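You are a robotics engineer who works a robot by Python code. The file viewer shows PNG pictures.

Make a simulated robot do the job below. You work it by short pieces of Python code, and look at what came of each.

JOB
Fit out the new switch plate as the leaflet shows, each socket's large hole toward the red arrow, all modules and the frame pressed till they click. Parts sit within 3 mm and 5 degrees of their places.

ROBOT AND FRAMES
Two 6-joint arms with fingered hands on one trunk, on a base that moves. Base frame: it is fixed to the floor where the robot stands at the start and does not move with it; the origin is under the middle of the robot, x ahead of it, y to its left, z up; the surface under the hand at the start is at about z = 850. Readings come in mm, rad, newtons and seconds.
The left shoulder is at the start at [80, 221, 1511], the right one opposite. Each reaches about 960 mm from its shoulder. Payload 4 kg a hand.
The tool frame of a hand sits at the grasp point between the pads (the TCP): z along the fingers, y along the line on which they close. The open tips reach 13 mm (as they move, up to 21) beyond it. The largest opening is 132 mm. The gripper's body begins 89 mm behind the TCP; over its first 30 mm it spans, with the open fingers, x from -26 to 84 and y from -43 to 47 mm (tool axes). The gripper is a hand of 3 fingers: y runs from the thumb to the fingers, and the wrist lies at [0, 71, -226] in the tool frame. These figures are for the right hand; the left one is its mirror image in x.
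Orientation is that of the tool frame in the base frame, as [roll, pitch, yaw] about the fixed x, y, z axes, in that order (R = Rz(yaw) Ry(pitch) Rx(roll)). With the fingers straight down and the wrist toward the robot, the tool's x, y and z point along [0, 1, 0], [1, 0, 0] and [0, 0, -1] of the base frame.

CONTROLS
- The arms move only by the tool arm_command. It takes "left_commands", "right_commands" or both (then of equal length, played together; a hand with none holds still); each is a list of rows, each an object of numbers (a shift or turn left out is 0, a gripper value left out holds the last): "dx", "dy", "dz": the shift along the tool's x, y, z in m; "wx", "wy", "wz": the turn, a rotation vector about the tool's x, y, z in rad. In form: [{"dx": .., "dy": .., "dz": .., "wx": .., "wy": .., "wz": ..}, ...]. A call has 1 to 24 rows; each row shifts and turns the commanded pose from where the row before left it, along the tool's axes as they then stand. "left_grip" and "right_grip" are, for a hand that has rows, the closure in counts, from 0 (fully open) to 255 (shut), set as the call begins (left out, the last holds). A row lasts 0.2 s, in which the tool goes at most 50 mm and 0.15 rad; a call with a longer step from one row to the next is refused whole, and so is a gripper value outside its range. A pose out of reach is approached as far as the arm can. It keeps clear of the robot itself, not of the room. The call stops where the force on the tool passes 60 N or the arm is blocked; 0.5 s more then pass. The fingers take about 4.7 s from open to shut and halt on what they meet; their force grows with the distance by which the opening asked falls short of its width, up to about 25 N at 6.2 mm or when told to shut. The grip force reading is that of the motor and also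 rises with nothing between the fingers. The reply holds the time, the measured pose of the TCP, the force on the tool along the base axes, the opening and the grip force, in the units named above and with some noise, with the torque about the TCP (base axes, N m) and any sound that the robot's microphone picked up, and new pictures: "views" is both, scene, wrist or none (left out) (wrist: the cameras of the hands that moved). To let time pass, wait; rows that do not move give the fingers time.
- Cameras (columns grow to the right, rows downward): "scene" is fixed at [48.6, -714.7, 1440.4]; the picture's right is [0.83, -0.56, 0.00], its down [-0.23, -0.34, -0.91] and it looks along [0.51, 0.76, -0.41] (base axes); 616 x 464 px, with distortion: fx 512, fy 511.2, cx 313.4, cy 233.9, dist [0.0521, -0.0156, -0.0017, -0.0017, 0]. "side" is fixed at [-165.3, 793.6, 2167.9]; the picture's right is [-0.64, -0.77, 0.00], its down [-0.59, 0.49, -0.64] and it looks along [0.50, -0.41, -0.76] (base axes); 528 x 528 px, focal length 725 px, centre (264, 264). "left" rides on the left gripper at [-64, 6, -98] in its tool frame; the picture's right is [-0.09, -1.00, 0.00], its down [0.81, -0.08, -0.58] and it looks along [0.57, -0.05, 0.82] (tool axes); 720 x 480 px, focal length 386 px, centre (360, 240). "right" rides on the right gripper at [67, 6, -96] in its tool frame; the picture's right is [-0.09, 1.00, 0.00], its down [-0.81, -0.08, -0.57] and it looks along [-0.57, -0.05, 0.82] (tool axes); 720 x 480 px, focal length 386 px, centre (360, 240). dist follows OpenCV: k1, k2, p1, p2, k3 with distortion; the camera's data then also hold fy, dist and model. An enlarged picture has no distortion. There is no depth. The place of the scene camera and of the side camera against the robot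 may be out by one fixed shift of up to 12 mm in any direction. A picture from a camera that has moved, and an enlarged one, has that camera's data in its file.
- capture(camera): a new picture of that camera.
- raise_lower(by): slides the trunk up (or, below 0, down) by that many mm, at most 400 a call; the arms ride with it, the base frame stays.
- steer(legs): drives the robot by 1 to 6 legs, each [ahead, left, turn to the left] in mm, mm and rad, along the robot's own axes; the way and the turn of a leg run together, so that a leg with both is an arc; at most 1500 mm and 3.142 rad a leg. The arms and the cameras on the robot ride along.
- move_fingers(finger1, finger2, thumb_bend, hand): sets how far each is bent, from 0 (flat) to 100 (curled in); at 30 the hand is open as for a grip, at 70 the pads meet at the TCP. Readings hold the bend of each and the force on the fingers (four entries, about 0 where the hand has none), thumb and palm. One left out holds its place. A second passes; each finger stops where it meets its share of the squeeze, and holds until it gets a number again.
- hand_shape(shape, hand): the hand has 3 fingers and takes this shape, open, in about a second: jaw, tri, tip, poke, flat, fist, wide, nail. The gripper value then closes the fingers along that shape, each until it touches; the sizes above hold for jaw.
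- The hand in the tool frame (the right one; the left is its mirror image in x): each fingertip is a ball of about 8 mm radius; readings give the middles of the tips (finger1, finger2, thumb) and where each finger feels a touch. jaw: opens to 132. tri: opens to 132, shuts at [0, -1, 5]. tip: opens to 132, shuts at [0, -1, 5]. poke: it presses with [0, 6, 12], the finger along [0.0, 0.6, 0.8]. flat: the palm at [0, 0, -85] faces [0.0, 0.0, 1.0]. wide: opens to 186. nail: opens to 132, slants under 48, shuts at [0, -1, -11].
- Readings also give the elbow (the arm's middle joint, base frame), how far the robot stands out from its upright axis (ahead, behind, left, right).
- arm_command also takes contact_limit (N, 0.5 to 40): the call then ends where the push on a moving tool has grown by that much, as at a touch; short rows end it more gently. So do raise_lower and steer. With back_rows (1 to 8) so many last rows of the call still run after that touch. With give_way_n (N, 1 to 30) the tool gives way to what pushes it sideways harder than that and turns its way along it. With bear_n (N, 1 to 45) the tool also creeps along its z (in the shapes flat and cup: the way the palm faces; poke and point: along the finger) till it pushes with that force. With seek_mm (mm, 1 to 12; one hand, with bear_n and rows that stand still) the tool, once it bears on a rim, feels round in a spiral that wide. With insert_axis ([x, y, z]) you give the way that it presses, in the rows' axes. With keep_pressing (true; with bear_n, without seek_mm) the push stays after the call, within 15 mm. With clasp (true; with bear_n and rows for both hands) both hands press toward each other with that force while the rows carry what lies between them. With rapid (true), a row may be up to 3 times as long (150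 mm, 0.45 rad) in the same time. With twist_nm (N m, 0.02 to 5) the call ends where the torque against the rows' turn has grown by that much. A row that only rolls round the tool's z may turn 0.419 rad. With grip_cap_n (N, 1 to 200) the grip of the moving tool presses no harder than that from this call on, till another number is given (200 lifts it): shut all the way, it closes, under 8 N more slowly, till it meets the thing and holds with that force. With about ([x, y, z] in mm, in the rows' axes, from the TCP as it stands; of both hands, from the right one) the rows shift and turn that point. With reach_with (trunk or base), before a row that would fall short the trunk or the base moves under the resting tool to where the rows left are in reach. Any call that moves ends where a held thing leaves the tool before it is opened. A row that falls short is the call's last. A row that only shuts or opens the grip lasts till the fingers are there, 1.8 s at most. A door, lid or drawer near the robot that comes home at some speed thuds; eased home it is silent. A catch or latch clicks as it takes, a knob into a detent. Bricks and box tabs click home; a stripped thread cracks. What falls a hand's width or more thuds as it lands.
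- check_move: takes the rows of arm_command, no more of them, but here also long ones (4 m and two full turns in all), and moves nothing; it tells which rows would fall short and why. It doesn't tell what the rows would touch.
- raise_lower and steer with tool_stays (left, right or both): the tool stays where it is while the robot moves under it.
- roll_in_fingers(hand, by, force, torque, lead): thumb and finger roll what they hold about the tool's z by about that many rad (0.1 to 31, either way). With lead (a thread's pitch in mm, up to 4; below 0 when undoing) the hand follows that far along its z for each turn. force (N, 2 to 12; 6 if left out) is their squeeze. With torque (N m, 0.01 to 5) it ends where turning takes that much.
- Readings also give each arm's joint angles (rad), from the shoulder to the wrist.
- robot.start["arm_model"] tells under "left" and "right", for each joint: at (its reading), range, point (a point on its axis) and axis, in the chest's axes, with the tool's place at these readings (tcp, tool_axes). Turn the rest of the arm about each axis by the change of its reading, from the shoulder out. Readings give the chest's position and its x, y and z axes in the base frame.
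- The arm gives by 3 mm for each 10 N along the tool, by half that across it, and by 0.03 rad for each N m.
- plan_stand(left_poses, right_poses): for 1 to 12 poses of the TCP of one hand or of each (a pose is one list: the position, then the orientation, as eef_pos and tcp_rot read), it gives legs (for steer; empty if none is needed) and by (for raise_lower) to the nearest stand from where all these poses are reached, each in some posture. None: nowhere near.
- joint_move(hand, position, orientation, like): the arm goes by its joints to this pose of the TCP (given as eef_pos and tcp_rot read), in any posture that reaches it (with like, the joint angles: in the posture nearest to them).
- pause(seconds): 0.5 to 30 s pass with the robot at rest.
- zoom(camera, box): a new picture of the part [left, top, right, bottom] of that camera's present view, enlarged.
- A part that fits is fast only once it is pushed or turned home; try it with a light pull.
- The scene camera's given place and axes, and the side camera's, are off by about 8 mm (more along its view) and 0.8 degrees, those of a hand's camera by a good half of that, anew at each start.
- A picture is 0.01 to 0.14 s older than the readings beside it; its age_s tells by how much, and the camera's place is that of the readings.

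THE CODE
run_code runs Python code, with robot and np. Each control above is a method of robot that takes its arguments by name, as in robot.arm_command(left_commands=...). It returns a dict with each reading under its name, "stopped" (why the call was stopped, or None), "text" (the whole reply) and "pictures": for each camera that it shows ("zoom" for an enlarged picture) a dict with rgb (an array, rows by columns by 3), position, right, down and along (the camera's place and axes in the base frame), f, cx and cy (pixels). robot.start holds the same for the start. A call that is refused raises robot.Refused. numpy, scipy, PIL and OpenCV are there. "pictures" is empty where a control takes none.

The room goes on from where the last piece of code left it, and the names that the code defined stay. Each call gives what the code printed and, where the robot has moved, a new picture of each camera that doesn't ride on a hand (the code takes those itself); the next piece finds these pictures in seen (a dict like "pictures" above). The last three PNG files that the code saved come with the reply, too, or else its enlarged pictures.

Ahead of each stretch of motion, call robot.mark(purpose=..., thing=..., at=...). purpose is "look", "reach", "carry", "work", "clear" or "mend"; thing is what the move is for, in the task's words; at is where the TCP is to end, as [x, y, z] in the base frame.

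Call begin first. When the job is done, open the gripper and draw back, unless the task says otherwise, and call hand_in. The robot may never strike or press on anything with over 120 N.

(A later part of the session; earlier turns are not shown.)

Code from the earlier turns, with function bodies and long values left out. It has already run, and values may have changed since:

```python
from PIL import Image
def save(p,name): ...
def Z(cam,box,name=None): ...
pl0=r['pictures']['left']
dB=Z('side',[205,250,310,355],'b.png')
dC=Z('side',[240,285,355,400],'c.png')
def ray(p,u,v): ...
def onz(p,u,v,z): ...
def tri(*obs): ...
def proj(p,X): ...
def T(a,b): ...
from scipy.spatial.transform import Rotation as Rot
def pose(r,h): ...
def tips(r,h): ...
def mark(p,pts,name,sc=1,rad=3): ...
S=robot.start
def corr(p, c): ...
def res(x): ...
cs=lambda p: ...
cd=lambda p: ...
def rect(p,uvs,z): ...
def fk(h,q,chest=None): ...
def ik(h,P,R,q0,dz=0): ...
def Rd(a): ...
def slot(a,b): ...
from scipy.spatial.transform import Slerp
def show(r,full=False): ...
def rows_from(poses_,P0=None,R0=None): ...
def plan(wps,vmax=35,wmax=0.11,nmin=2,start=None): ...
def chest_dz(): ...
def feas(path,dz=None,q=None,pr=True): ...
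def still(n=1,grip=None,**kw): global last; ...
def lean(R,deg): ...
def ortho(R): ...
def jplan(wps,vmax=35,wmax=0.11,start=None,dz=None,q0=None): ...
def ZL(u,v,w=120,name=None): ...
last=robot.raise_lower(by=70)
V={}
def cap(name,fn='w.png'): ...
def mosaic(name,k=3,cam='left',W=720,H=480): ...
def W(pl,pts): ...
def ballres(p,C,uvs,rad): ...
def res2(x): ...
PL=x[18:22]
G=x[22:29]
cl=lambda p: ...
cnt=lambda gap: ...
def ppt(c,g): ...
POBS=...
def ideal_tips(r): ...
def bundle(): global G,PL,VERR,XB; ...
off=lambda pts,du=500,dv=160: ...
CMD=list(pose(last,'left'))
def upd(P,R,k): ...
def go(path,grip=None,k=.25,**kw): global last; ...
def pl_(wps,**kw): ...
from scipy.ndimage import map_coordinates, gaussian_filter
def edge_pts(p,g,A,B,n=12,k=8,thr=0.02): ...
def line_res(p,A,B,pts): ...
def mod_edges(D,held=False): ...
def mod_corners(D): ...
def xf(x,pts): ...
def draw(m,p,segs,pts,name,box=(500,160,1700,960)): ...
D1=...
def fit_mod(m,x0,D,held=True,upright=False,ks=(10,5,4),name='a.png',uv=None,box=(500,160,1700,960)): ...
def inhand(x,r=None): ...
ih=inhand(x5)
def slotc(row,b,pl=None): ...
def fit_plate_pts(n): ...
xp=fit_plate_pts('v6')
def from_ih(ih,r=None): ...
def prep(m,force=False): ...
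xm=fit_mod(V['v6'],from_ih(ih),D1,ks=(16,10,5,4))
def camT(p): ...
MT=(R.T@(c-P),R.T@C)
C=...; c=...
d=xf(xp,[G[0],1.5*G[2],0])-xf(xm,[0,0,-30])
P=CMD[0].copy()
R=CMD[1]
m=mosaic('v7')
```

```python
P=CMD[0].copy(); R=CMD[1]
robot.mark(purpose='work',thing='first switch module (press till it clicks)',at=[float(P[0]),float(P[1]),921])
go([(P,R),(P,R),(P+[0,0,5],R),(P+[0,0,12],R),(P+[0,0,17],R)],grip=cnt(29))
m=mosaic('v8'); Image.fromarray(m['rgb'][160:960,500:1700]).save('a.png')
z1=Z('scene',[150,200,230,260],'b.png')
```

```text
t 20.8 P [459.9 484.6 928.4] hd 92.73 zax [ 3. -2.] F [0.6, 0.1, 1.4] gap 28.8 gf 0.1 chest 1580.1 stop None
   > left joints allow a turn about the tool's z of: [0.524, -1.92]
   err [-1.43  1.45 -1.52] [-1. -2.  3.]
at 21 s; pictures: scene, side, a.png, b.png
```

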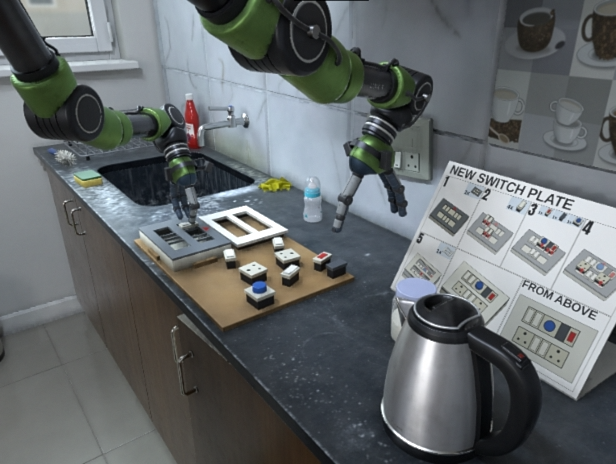

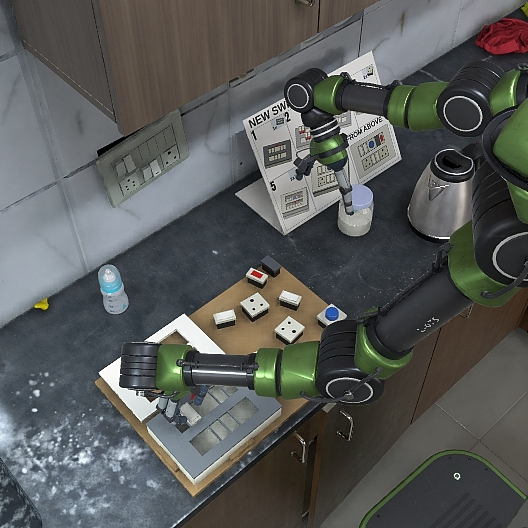

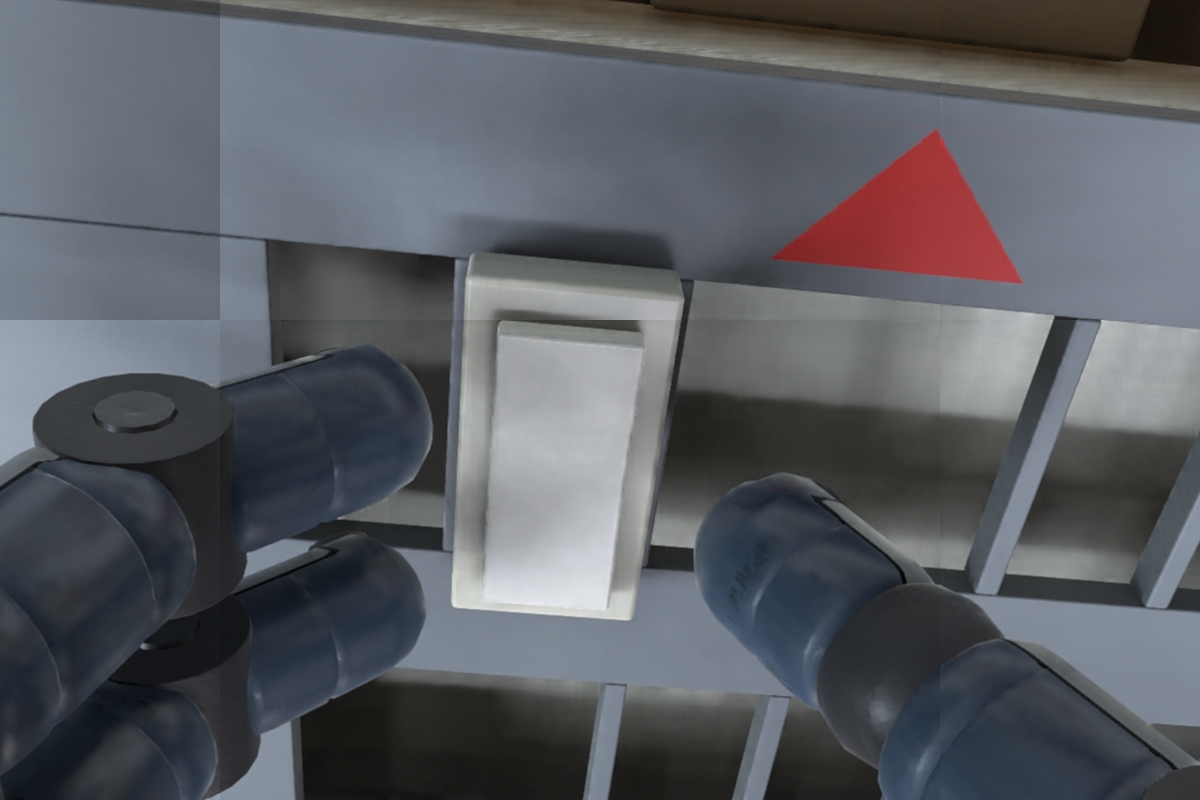

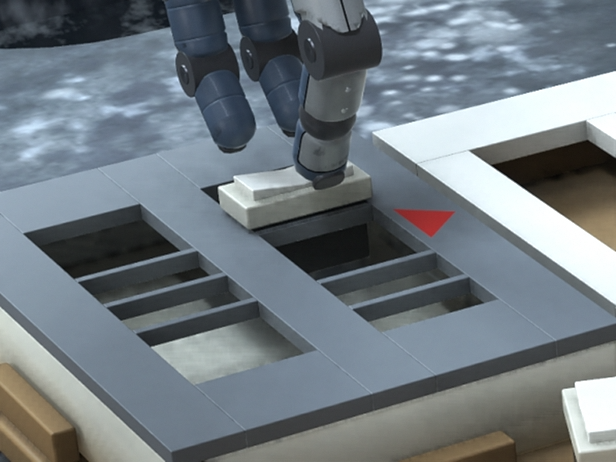

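```python
still(1,grip=255); print(last['left_fingertips'],last['left_finger forces'])
P=CMD[0].copy(); R=CMD[1]
go([(P+[-1,-.5,-2*i],R) for i in range(1,11)],contact_limit=22); show(last,True)
m=mosaic('v9'); Image.fromarray(m['rgb'][160:960,500:1700]).save('a.png')
z2=Z('scene',[150,200,230,260],'b.png')
```

```text
t 22.6 P [459.8 484.6 928.4] hd 92.73 zax [ 1. -3.] F [0.1, 0.5, -0.4] gap 0.0 gf 3.2 chest 1580.1 stop None
   > left joints allow a turn about the tool's z of: [0.524, -1.92]
[[-12.3, 4.5, 3.6], [11.9, 4.5, 3.2], [0.1, -2.9, 2.0]] [0.0, 0.0, 0.0, 0.0, 0.0, 0.0]
t 25.0 P [459.8 484.5 922.7] hd 92.73 zax [1. 4.] F [-1.5, 0.0, 3.7] gap 0.0 gf 12.4 chest 1579.9 stop stopped in row 10 (left hand): the force on the tool changed by as much as was asked; the commanded pose now lies on the row's line, as far along as the tool got
   > left joints allow a turn about the tool's z of: [0.698, -1.92]
   > heard: snap
   > stopped in row 10 (left hand): the force on the tool changed by as much as was asked; the commanded pose now lies on the row's line, as far along as the tool got
   err [-0.17  1.49 13.16] [5. 1. 2.]
t 25.0 P [459.8 484.5 922.7] hd 92.73 zax [1. 4.] F [-1.5, 0.0, 3.7] gap 0.0 gf 12.4 chest 1579.9 stop stopped in row 10 (left hand): the force on the tool changed by as much as was asked; the commanded pose now lies on the row's line, as far along as the tool got
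time_s: 25.0
left_eef_pos: [459.8, 484.5, 922.7]
left_tcp_rot: [3.138, 0.001, -3.094]
left_ft_force: [-1.5, 0.0, 3.7]
left_torque: [0.01, 0.01, -0.01]
left_finger_gap: 0.0
left_grip_force: 12.4
left_shape: jaw
left_bend: [72.0, 72.0, 71.0]
left_finger forces: [0.1, 0.1, 0.1, 0.0, 0.1, 0.0]
left_fingertips: [[-11.9, 2.8, 4.3], [11.8, 2.6, 4.1], [0.0, -2.0, 1.7]]
left_joint angles: [0.728, 0.36, 0.0, 1.052, 0.546, -1.845, 0.923]
left_elbow: [206.4, 332.0, 1245.1]
right_eef_pos: [635.9, -23.6, 1056.7]
right_tcp_rot: [-3.137, 0.001, 1.57]
right_ft_force: [-0.4, 0.1, 0.0]
right_torque: [0.02, 0.02, 0.01]
right_finger_gap: 131.9
right_grip_force: 0.2
right_shape: jaw
right_bend: [30.0, 30.0, 30.0]
right_finger forces: [0.1, 0.0, 0.1, 0.0, 0.0, 0.1]
right_fingertips: [[12.3, 73.7, 5.5], [-12.3, 73.6, 5.0], [-0.8, -75.0, 4.7]]
right_joint angles: [-0.304, 0.953, 0.0, 0.401, 0.215, -2.021, 0.33]
right_elbow: [394.9, -123.3, 1394.4]
left joints allow a turn about the tool's z of: [0.698, -1.92]
trunk travel left (down, up): [-833.0, 7.0]
robot x, y, heading: [-0.3, -1.4, -0.0]
stands out: [770.0, 290.0, 621.0, 308.0]
chest position: [4.9, 1.7, 1579.9]
chest axes: [[1.0, -0.0001, -0.0029], [0.0001, 1.0, -0.0014], [0.0029, 0.0014, 1.0]]
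heard: snap
stopped in row 10 (left hand): the force on the tool changed by as much as was asked; the commanded pose now lies on the row's line, as far along as the tool got
at 25 s; pictures: scene, side, a.png, b.png
```

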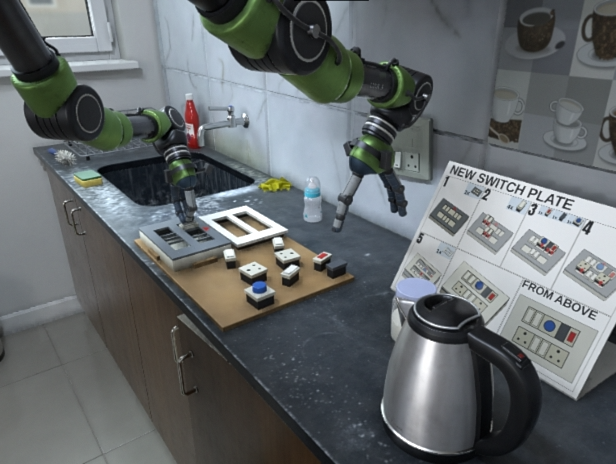

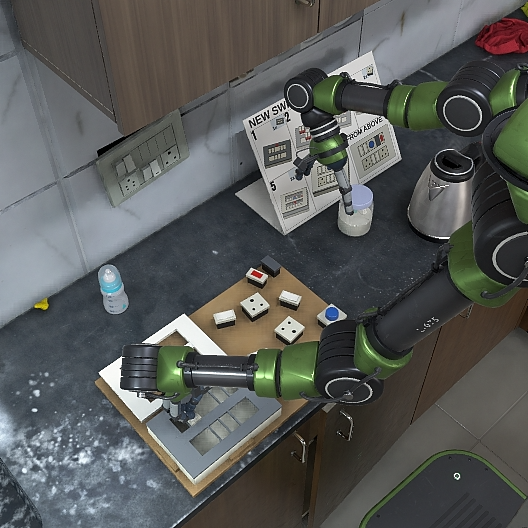

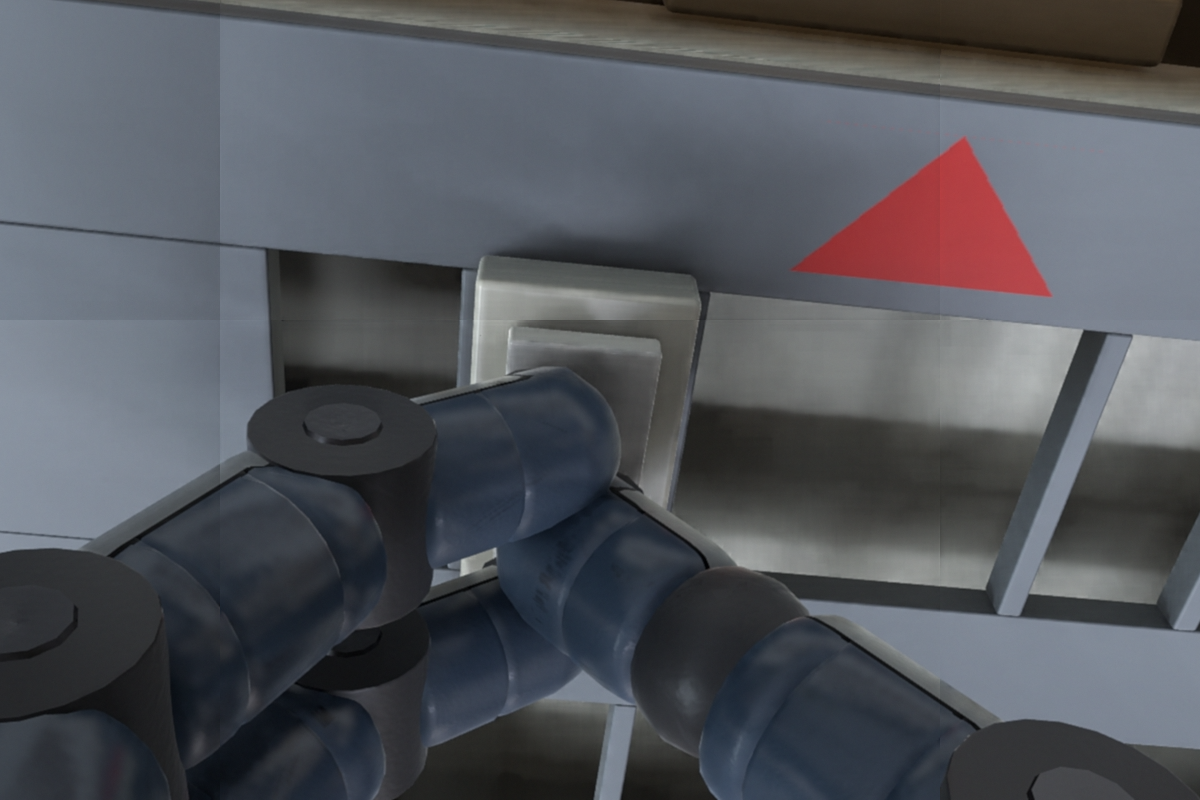

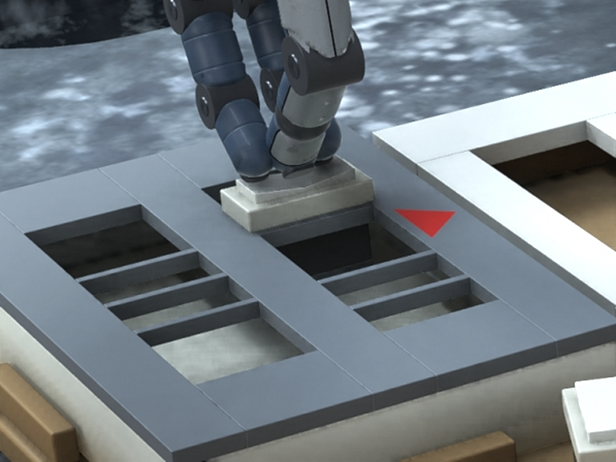

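```python
MOD={}
for n,p,uvs in [('blank',cd(dB),[(349,107),(279,54),(317,26),(385,77)]),('ind',cd(dB),[(292,164),(205,123),(232,89),(317,128)]),
 ('S4',cd(dB),[(468,271),(371,238),(392,203),(487,234)]),('S3',cd(dB),[(157,340),(55,364),(42,322),(143,299)]),
 ('sockA',cd(dB),[(237,334),(177,267),(266,213),(327,280)]),('sockB',cd(dB),[(429,459),(349,403),(422,331),(502,387)]),
 ('dim',cd(dC),[(420,197),(351,141),(421,85),(491,138)]),('S2',cd(dC),[(143,330),(48,361),(31,320),(125,290)])]:
    r_=rect(p,uvs,892); MOD[n]=np.r_[r_[0],0,0,(r_[2]*2+r_[4]+90)/3]; print(n,MOD[n])
def hover(n,thing,gap,zh=912,zmid=945,hd=None,dry=False):
    x=MOD[n]; P=CMD[0].copy(); R=CMD[1]; Rt=Rd(x[5]+90 if hd is None else hd); sl=Slerp([0,1],Rot.from_matrix([R,Rt]))
    T_=np.array([x[0],x[1],zh]); mid=lambda t,z:(np.r_[(P+(T_-P)*t)[:2],z],sl(min(1,t*1.05)).as_matrix())
    path=pl_([mid(.02,max(P[2]+10,0)),mid(.3,zmid),mid(.75,zmid-5),mid(.96,zh+11),(T_,Rt)],vmax=30,wmax=.11)
    e,q=feas(path,pr=False); print(len(path),e,q)
    if e>0.004 or dry: print('not run'); return path
    robot.mark(purpose='reach',thing=thing,at=[float(x[0]),float(x[1]),893.5])
    go(path,grip=cnt(gap)); return path
hover('S2','second switch module',34)
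m=mosaic('h2'); x=fit_mod(m,MOD['S2'],D1,held=False,upright=True,ks=(22,12,5,4))
```

```text
blank [660.25 109.93 892.     0.     0.     5.52]
ind [653.63 157.13 892.     0.     0.    19.7 ]
S4 [557.57 140.26 892.     0.     0.    26.54]
S3 [609.94 282.65 892.     0.     0.    66.46]
sockA [592.02 212.69 892.     0.     0.    -3.24]
sockB [494.68 196.84 892.     0.     0.     9.39]
dim [462.27 104.9  892.     0.     0.     4.22]
S2 [483.31 290.68 892.     0.     0.    70.94]
14 2.0014689939886644e-10 [ 0.27 -0.07  0.    1.56  0.47 -0.94  2.37]
t 28.2 P [482.4 287.6 912.5] hd 160.68 zax [-4. -8.] F [-0.5, 0.0, 0.5] gap 32.9 gf 0.0 chest 1580.3 stop None
   > left joints allow a turn about the tool's z of: [1.92, -0.349]
   err [-0.91 -3.08  0.5 ] [-8.  4. -5.]
fit [484.4  289.03 892.12   0.01   0.02  71.64] med res 0.48 114
at 28 s; pictures: scene, side, a.png
```

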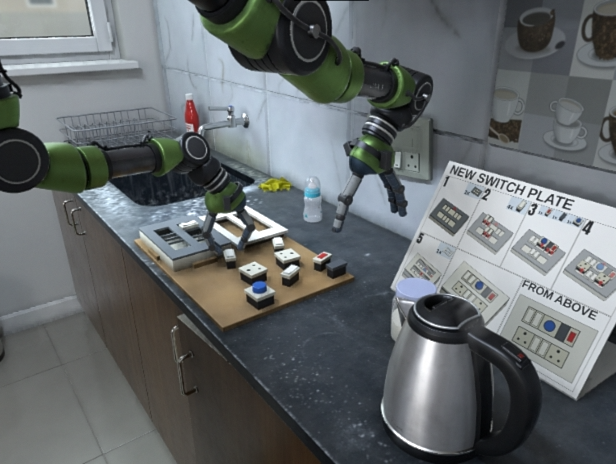

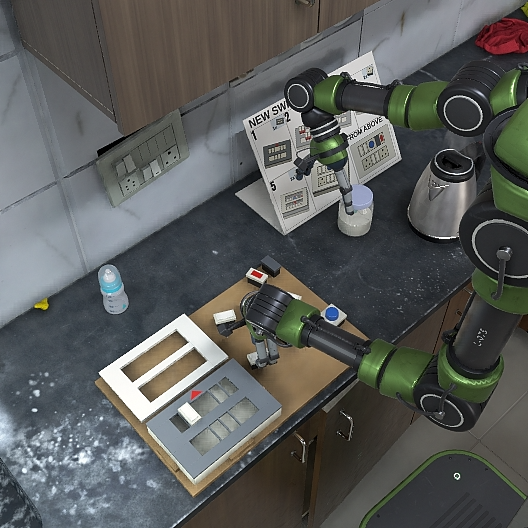

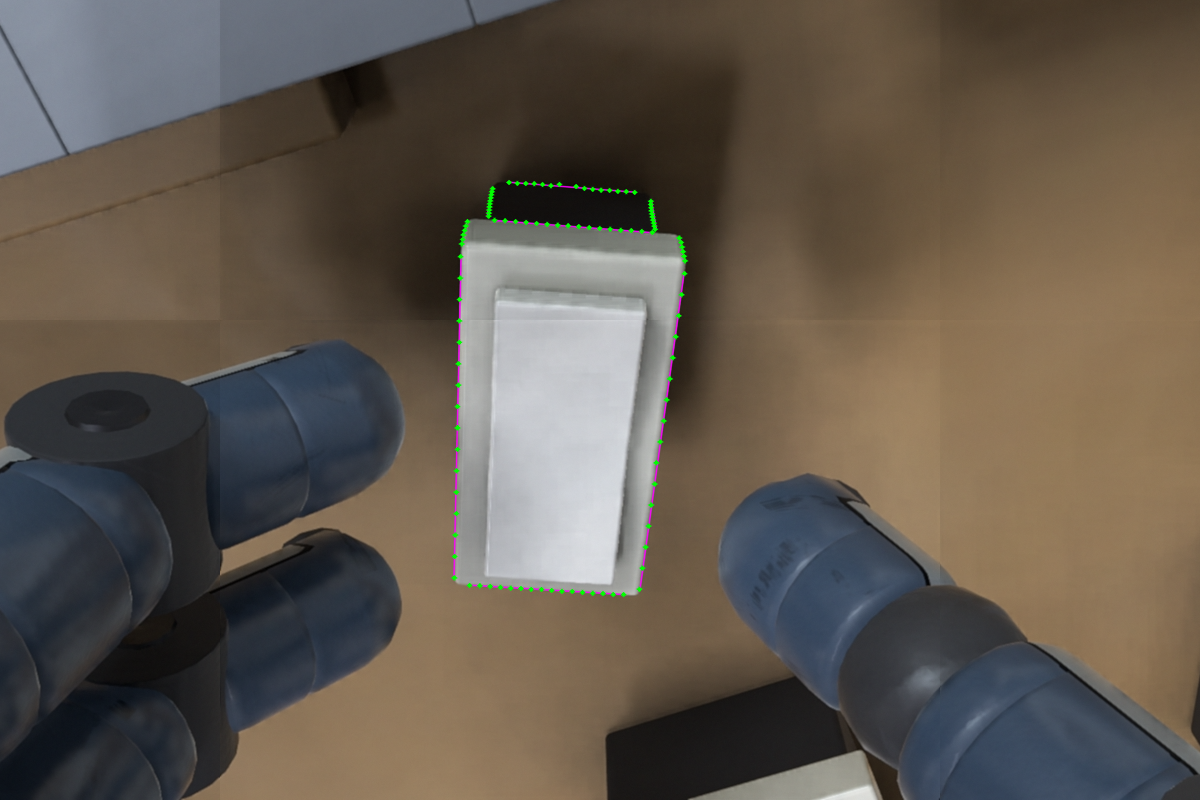

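```python
Z('scene',[470,190,540,242],'a.png')
Z('scene',[445,255,515,307],'b.png')
Z('scene',[205,225,315,295],'c.png')
```

```text
at 28 s; pictures: a.png, b.png, c.png
```

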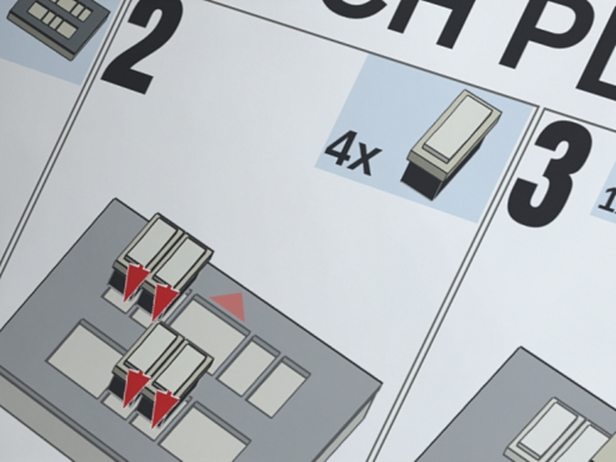

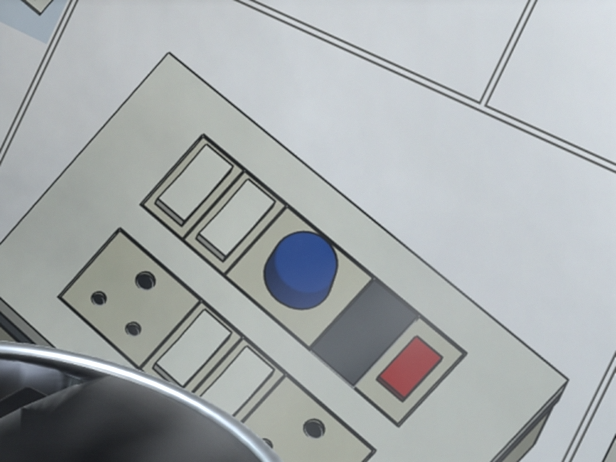

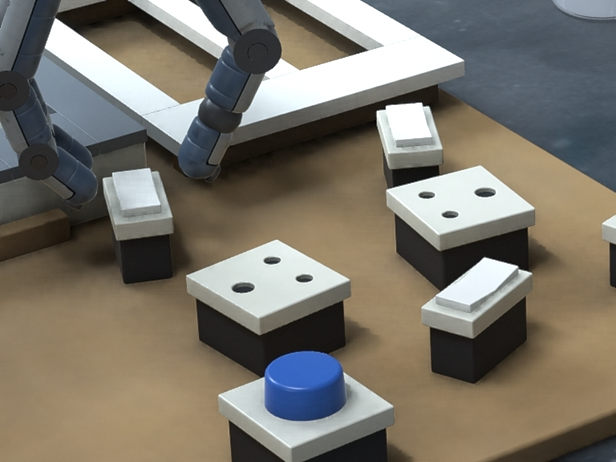

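```python
def mount():
    global MT
    a=[];b=[]
    for n in V:
        P,R=pose(V[n]['read'],'left'); c,C=camT(V[n]); a.append(R.T@(c-P)); b.append(R.T@C)
    MT=(np.mean(a,0),Rot.from_matrix(b).mean().as_matrix())
mount(); print(MT[0])
def tcp_cam(m):
    c,C=camT(m); R=C@MT[1].T; return c-R@MT[0],R
def Rx_(x): return Rot.from_euler('xyz',x[3:6],degrees=True).as_matrix()
def inhand(x,m): P,R=tcp_cam(m); return R.T@(x[:3]-P),R.T@Rx_(x)
def from_ih(ih,m): P,R=tcp_cam(m); return np.r_[P+R@ih[0],Rot.from_matrix(R@ih[1]).as_euler('xyz',degrees=True)]
def hdg(R): return np.degrees(np.arctan2(R[1,1],R[0,1]))
def grab(x,m,zg=893.7,capn=12):
    Pc,Rc=tcp_cam(m); Pm,Rm=pose(last,'left')
    d=x[:3]+0.9*Rc[:,1]-Pc; dh=(x[5]+90-hdg(Rc)+180)%360-180; print('corr',d[:2],round(dh,2))
    assert np.linalg.norm(d[:2])<6 and abs(dh)<5
    T_=CMD[0]+d; T_[2]=zg; R=Rd(hdg(CMD[1])+dh)
    go(pl_([(T_+[0,0,12],R),(T_,R)],vmax=12))
    still(1,grip=255,grip_cap_n=capn); print(last.get('left_touch'),last['left_finger forces'])
def carry(tg,thing,hd=None,zc=947,zh=935):
    P=CMD[0].copy(); R=CMD[1]; Rt=Rd(PL[3]+90 if hd is None else hd); sl=Slerp([0,1],Rot.from_matrix([R,Rt]))
    T_=np.array([tg[0],tg[1],zh])+1.0*Rt[:,1]; L=np.linalg.norm((T_-P)[:2])
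    mid=lambda t,z:(np.r_[(P+(T_-P)*t)[:2],z],sl(min(1,t*1.08)).as_matrix())
    path=pl_([(P+[0,0,24],R),mid(12/L,P[2]+43),mid(.35,zc+2),mid(1-25/L,zc),(T_,Rt)],vmax=30)
    e,q=feas(path,pr=False); print(len(path),e,q)
    assert e<0.01
    robot.mark(purpose='carry',thing=thing,at=[float(tg[0]),float(tg[1]),918])
    go(path); print(last.get('left_touch'))
IH0=(np.array([0,-1.,1.3]),np.diag([-1.,1,-1]))
grab(x,V['h2'])
assert 18<last['left_finger_gap']<25
carry(slotc(1,2.5),'second switch module')
m=mosaic('c2'); xm=fit_mod(m,from_ih(IH0,m),D1,ks=(18,10,5,4),box=(400,0,2160,960))
```

```text
[-64.13   5.38 -97.76]
corr [0.91 2.8 ] 1.12
t 29.3 P [484.6 290.8 894.4] hd 161.71 zax [-5. -6.] F [1.3, 0.0, -0.5] gap 32.9 gf 0.1 chest 1580.3 stop None
   > left joints allow a turn about the tool's z of: [2.269, -0.349]
   err [ 0.61 -1.9   0.7 ] [-6.  5. -5.]
t 30.7 P [484.6 291.8 893.2] hd 161.71 zax [-5. -6.] F [-0.3, -0.2, 0.4] gap 20.2 gf 12.7 chest 1580.3 stop None
   > left joints allow a turn about the tool's z of: [2.269, -0.349]
[[-11.2, 12.1, 4.5], [12.3, 11.5, 5.4], [0.0, -11.7, 3.6]] [6.3, 5.9, 0.0, 0.0, 12.1, 0.1]
15 1.7445784304367134e-11 [ 0.76  0.42  0.    0.99  0.53 -1.87  0.89]
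t 34.3 P [459.8 509.3 933.5] hd 92.61 zax [ 0. -6.] F [-0.1, 0.8, -0.1] gap 20.3 gf 11.9 chest 1581.0 stop None
   > left joints allow a turn about the tool's z of: [0.524, -2.094]
   err [ 0.51  1.14 -1.5 ] [-6. -0.  1.]
[[-11.2, 12.3, 5.3], [12.2, 12.0, 5.5], [0.3, -12.1, 4.5]]
fit [458.72 507.92 933.17  -2.31   0.26   2.  ] med res 0.32 112
at 34 s; pictures: scene, side, a.png
```

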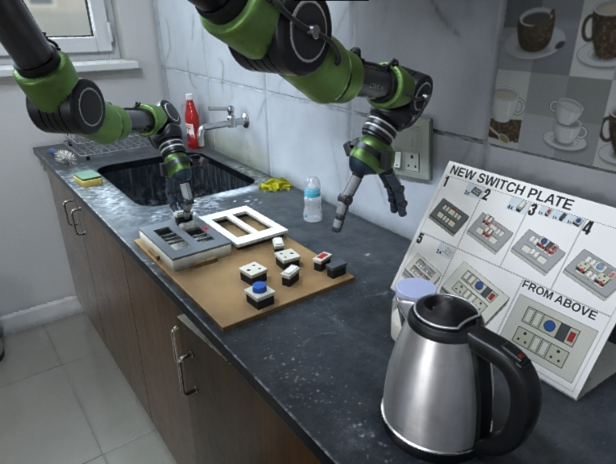

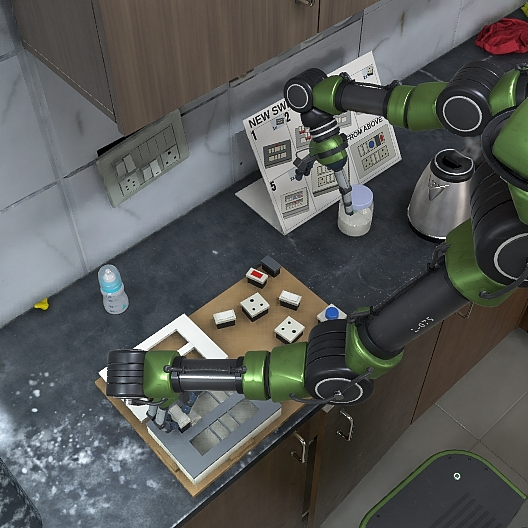

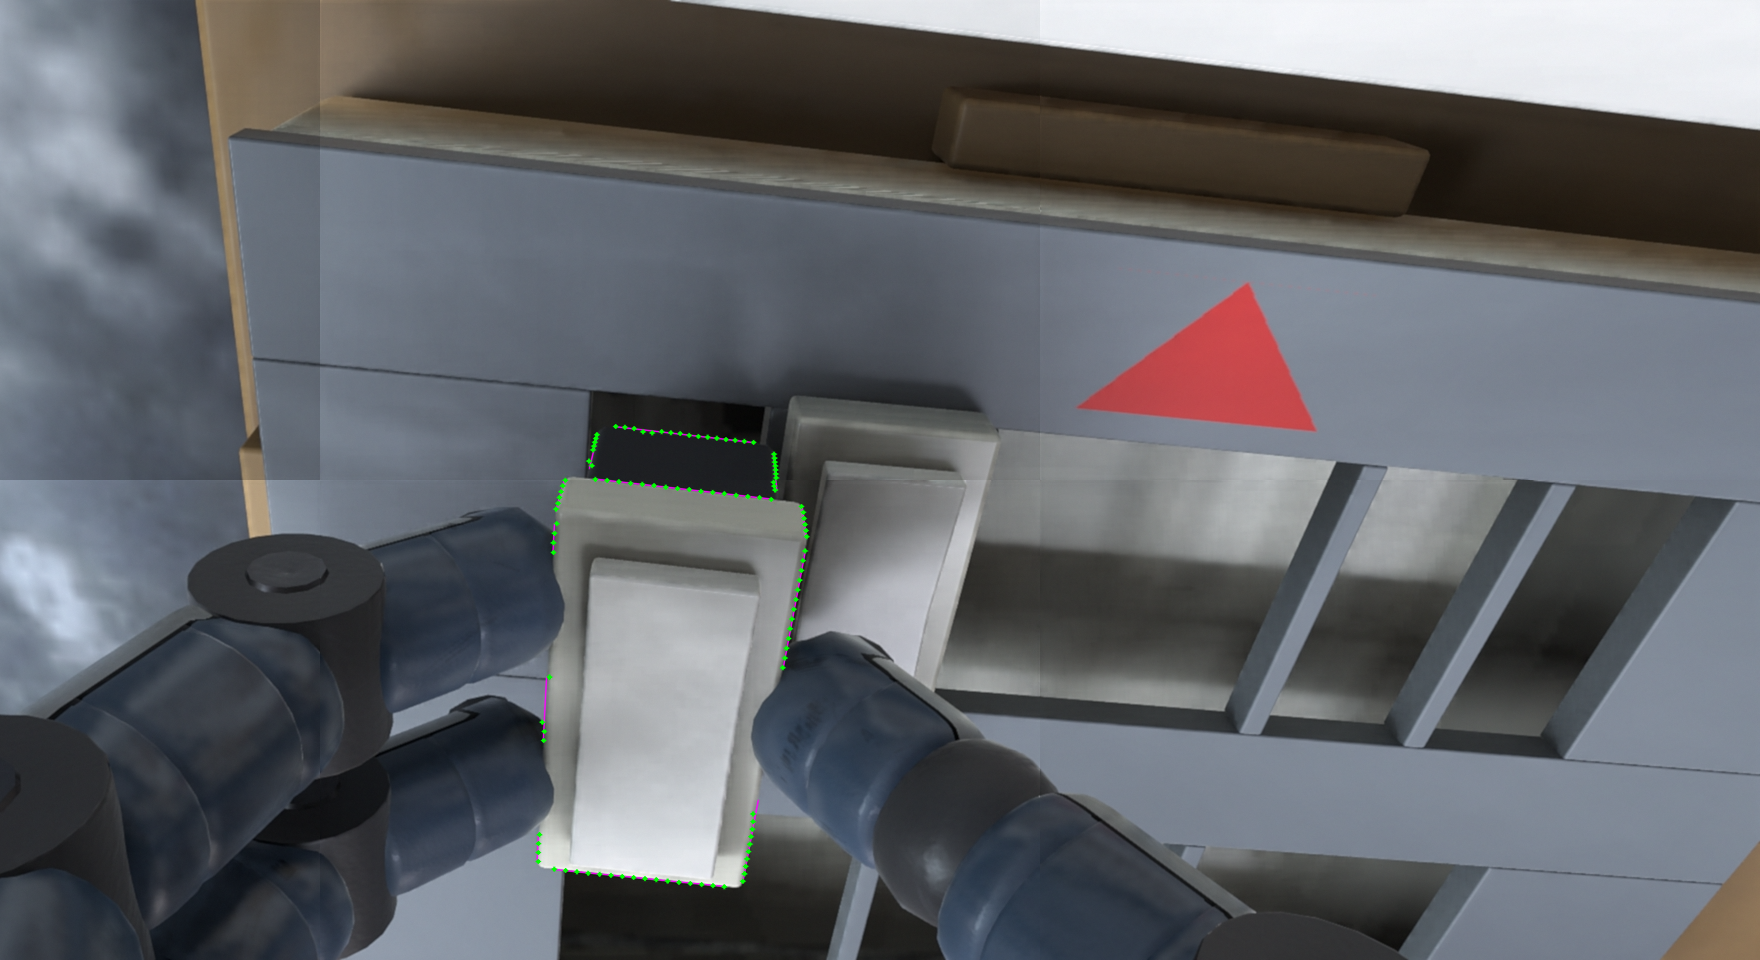

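```python
def addobs(n,ob,du=400,dv=0): POBS[n]={k:(u+du,v+dv) for k,(u,v) in ob.items()}
addobs('c2',{('o',1,1):(229,138),('e',1,1,1):(253,358),(1,1,3,0):(589,390),(1,1,-1,1):(1362,465),(1,1,-1,-1):(1387,467),(1,1,-2,1):(1551,484),(1,1,-2,-1):(1576,487),(1,1,-3,0):(1736,502),(1,-1,-1,1):(1239,732),(1,-1,-1,-1):(1260,734),(1,-1,-2,1):(1402,745),(1,-1,-2,-1):(1423,747),(1,-1,-3,0):(1562,758),(-1,1,-3,0):(1488,867),(-1,1,-1,-1):(1203,847)})
xp=fit_plate_pts('c2')
def insert(xm,xp,row,b,zend,flip=False,lim=3,dry=False):
    bot=xf(xm,[0,0,-30]); sl=xf(xp,[row*G[0],b*G[2],0])
    Rt=Rx_(xp)@(np.diag([-1.,-1,1]) if flip else np.eye(3)); dR=Rt@Rx_(xm).T
    print('bottom',bot,'slot',sl,'dR',np.degrees(Rot.from_matrix(dR).as_rotvec()))
    Pc,Rc=tcp_cam(m); h=bot[2]-sl[2]
    d=(sl+[0,0,h]+dR@(Pc-bot))-Pc; print('d',d)
    assert np.linalg.norm(d)<6 and Rot.from_matrix(dR).magnitude()<0.1
    P=CMD[0]+d; R=dR@CMD[1]; n=int(np.ceil((P[2]-h-2-zend)/4))
    path=[(P-[0,0,max(0,h-3)],R),(P-[0,0,h-.7],R),(P-[0,0,h+2],R)]+[(np.r_[P[:2],z],R) for z in np.linspace(P[2]-h-2,zend,n+1)[1:]]
    if dry: return path
    go(path,contact_limit=lim); print(last['left_finger forces'])
insert(xm,xp,1,2.5,922.5)
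Z('scene',[150,195,230,255],'b.png')
```

```text
plate [432.12 445.18 898.42  -0.22  -0.2    2.43] 0.7713570234930854
bottom [458.63 506.7  903.2 ] slot [460.39 507.38 898.3 ] dR [ 2.11 -0.38  0.43]
d [ 1.54 -0.46  0.07]
t 36.0 P [459.  506.3 924.8] hd 93.15 zax [10. 28.] F [-0.8, 0.1, 1.9] gap 20.8 gf 11.7 chest 1579.7 stop stopped in row 5 (left hand): the force on the tool changed by as much as was asked; the commanded pose now lies on the row's line, as far along as the tool got
   > left joints allow a turn about the tool's z of: [4.014, -1.92]
   > stopped in row 5 (left hand): the force on the tool changed by as much as was asked; the commanded pose now lies on the row's line, as far along as the tool got
   err [-1.96 -1.69  2.3 ] [-7. -4.  2.]
[6.8, 5.4, 0.0, 0.0, 13.1, 0.0]
at 36 s; pictures: scene, side, b.png
```

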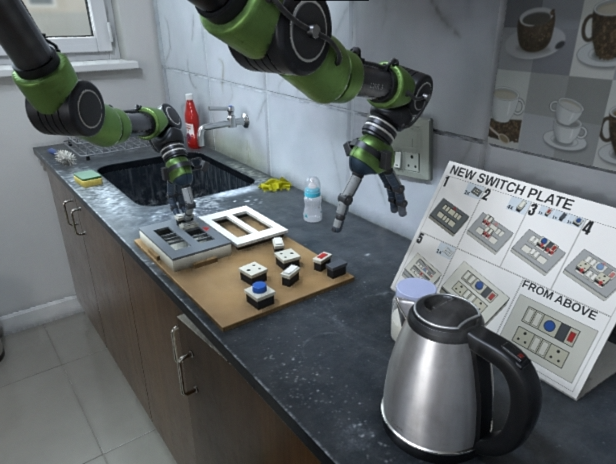

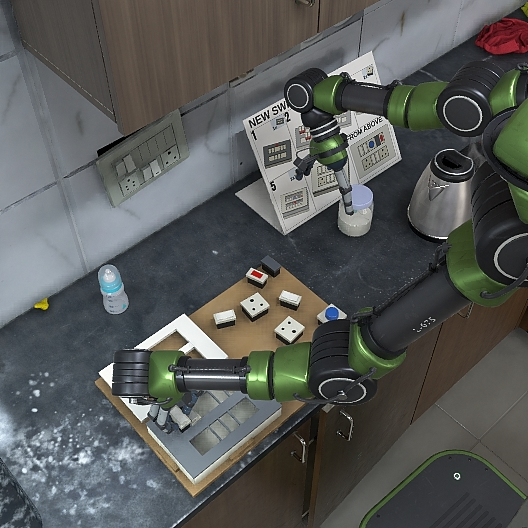

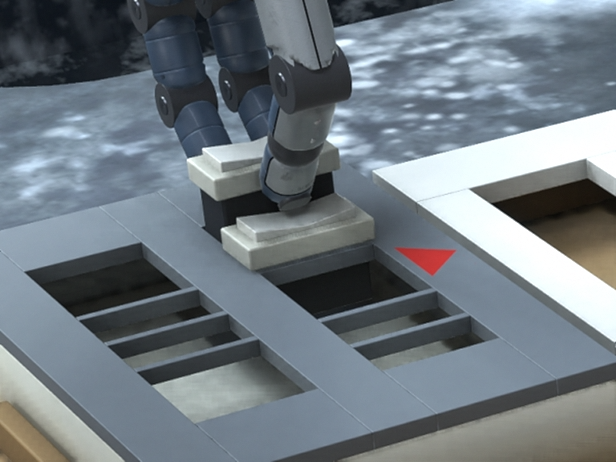

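```python
ih=inhand(xm,m); print(ih[0],last['left_touch'])
m=mosaic('c2b'); xm2=fit_mod(m,from_ih(ih,m),D1,ks=(18,10,5,4),box=(700,300,1500,960)); print(inhand(xm2,m), xf(xm2,[0,0,-30]))
Z('left',[310,115,430,195],'b.png')
Z('side',[150,395,210,455],'c.png')
```

```text
[ 0.26 -1.22  0.97] [[-11.0, 12.3, 5.3], [12.0, 12.3, 5.1], [1.2, -12.5, 4.2]]
fit [459.91 505.12 922.15   1.97   1.01   1.78] med res 0.49 110
(array([ 1.08, -1.45,  2.29]), array([[-1.  , -0.02, -0.03],
       [-0.02,  1.  , -0.01],
       [ 0.03, -0.01, -1.  ]])) [459.35 506.14 892.18]
at 36 s; pictures: a.png, b.png, c.png
```

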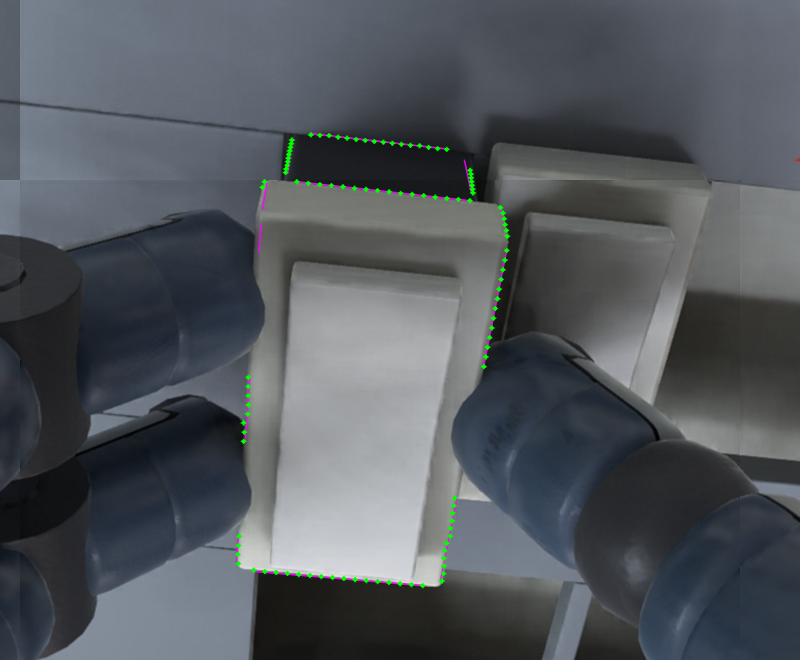

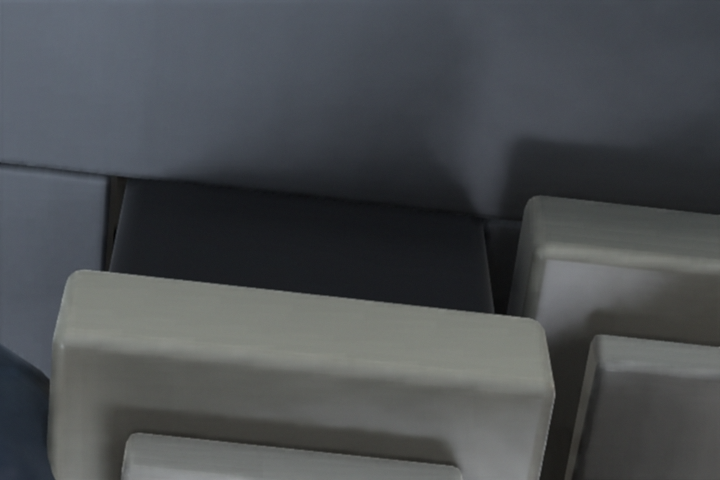

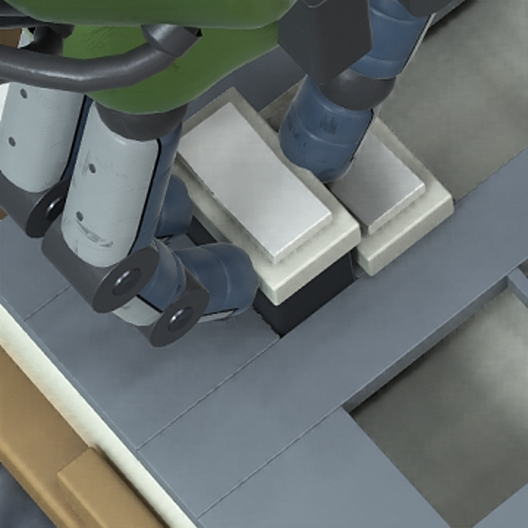

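```python
def release(thing,gap=28,ztop=929,dxy=(0,0),tg=None):
    P=CMD[0].copy()+[dxy[0],dxy[1],0]; R=CMD[1]; R2=Rd(hdg(R))
    robot.mark(purpose='work',thing=thing+' (press till it clicks)',at=[float(P[0]),float(P[1]),921])
    E=np.r_[P[:2] if tg is None else tg[:2],ztop]
    go([(P,R),(P+[0,0,.5],R),(P+[0,0,1],R),((P+E)/2+[0,0,1],R2),(E,R2)],grip=cnt(gap))
go([(CMD[0]+[0.3,1.2,0.6],CMD[1])])
release('second switch module',tg=slotc(1,2.5))
m=mosaic('r2'); Image.fromarray(m['rgb'][160:960,500:1700]).save('a.png')
z1=Z('scene',[150,195,230,255],'b.png')
```

```text
t 36.4 P [459.  506.3 925. ] hd 92.98 zax [10. 30.] F [0.0, 1.0, 0.3] gap 21.0 gf 12.0 chest 1579.6 stop None
   > left joints allow a turn about the tool's z of: [4.014, -1.92]
   err [-0.3 -1.2 -0.4] [ 2.  0. -3.]
t 38.1 P [462.1 507.2 929.2] hd 93.01 zax [-3.  7.] F [1.0, -0.2, -0.3] gap 28.7 gf 0.0 chest 1579.7 stop None
   > left joints allow a turn about the tool's z of: [4.014, -1.92]
   err [2.77 0.03 0.2 ] [ 7.  3. -2.]
at 38 s; pictures: scene, side, a.png, b.png
```

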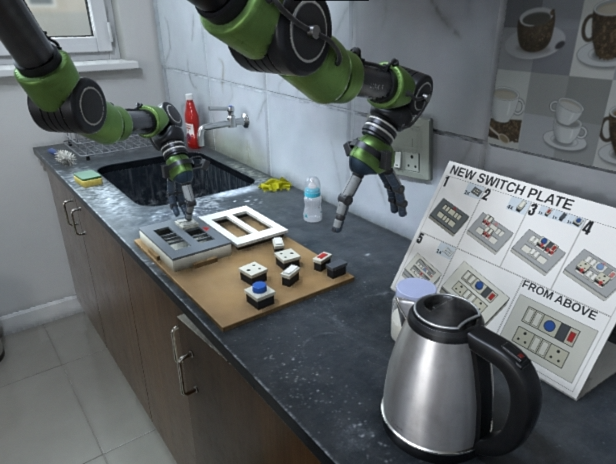

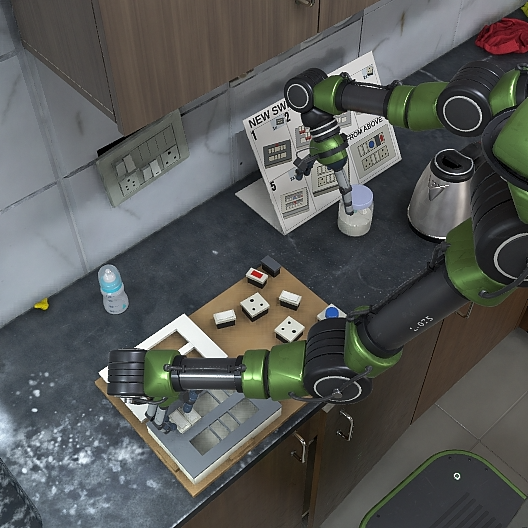

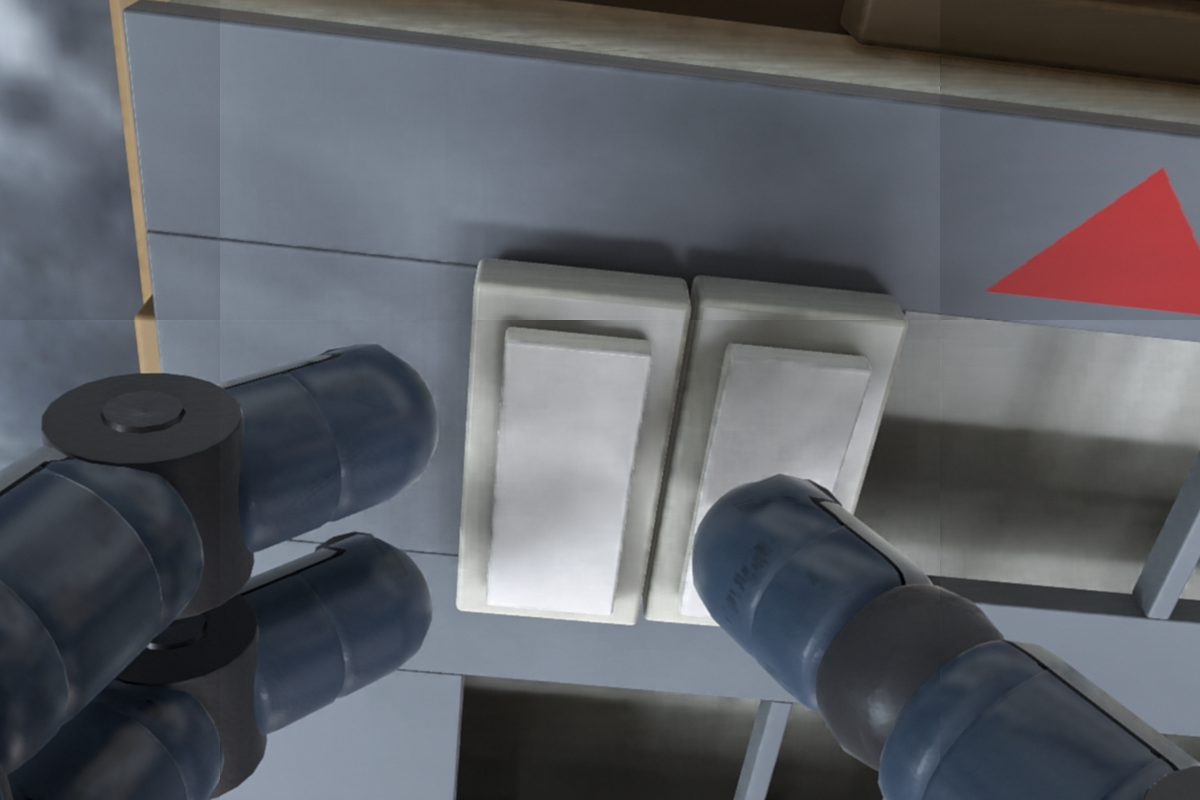

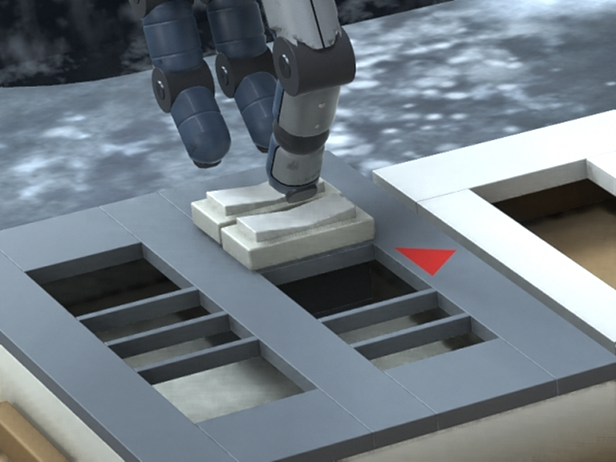

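```python
def press(depth=22,lim=22,grip=255,dxy=(0,0)):
    if grip is not None: still(1,grip=grip)
    P=CMD[0].copy()+[dxy[0],dxy[1],0]; R=CMD[1]
    go([(P-[0,0,z],R) for z in np.arange(3,depth+.1,2.4)],contact_limit=lim)
    return 'snap' in last['text'] or 'click' in last['text']
print(press(depth=23,dxy=(-1,0)))
z2=Z('scene',[150,195,230,255],'b.png')
```

```text
t 39.9 P [460.3 507.4 929.5] hd 93.01 zax [-3.  7.] F [-0.7, 0.1, -0.7] gap 0.3 gf 6.8 chest 1579.7 stop None
   > left joints allow a turn about the tool's z of: [4.014, -1.92]
t 42.0 P [462.4 509.4 923.3] hd 93.13 zax [-2.  4.] F [-1.6, -1.7, 4.7] gap 0.3 gf 11.8 chest 1579.4 stop stopped in row 8 (left hand): the force on the tool changed by as much as was asked; the commanded pose now lies on the row's line, as far along as the tool got
   > left joints allow a turn about the tool's z of: [4.014, -2.094]
   > heard: snap
   > stopped in row 8 (left hand): the force on the tool changed by as much as was asked; the commanded pose now lies on the row's line, as far along as the tool got
   err [ 3.38  2.23 16.45] [3. 1. 1.]
True
at 42 s; pictures: scene, side, b.png
```

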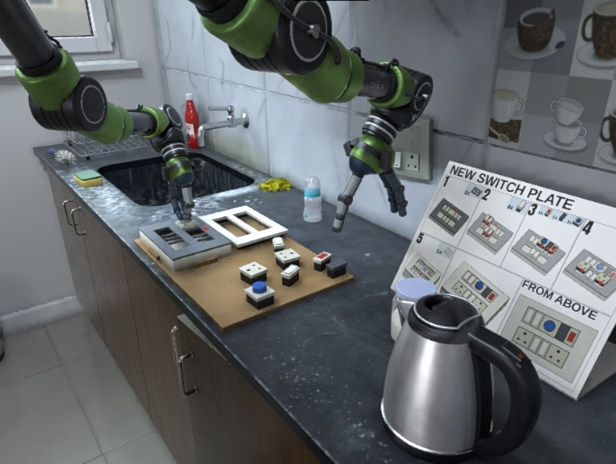

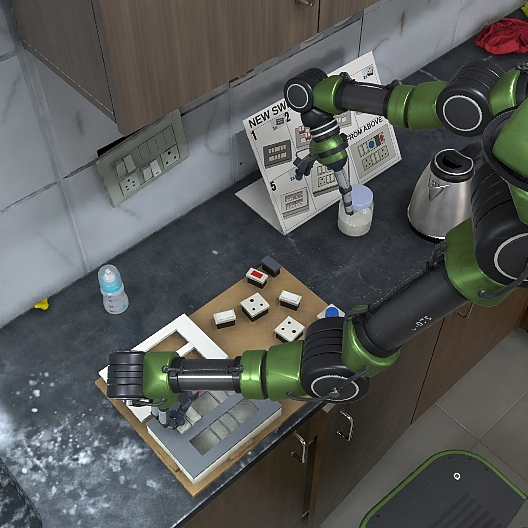

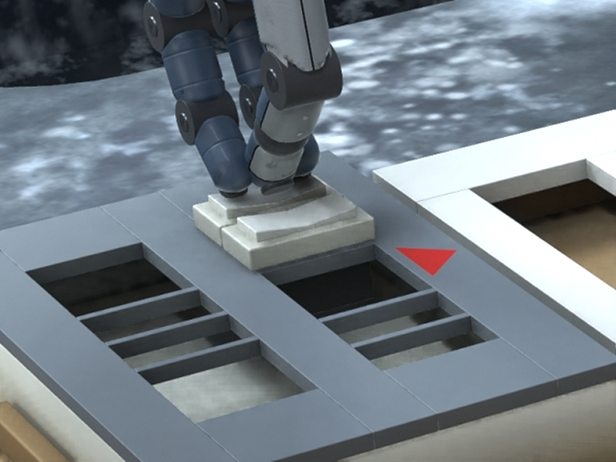

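```python
hover('S3','third switch module',34)
m=mosaic('h3'); x=fit_mod(m,MOD['S3'],D1,held=False,upright=True,ks=(22,12,5,4),box=(0,0,2160,960))
Z('side',[140,350,290,500],'b.png')
```

```text
13 1.3393675213139706e-08 [ 0.19  0.29  0.    1.12  0.5  -0.87  2.32]
t 45.1 P [606.1 280.4 912.3] hd 155.98 zax [3. 2.] F [1.4, -0.4, 0.3] gap 34.4 gf 0.1 chest 1580.4 stop None
   > left joints allow a turn about the tool's z of: [1.571, -0.349]
   err [-3.84 -2.25  0.3 ] [ 2. -3. -8.]
fit [610.94 282.89 892.39  -0.     0.01  66.9 ] med res 0.25 115
at 45 s; pictures: scene, side, b.png
```

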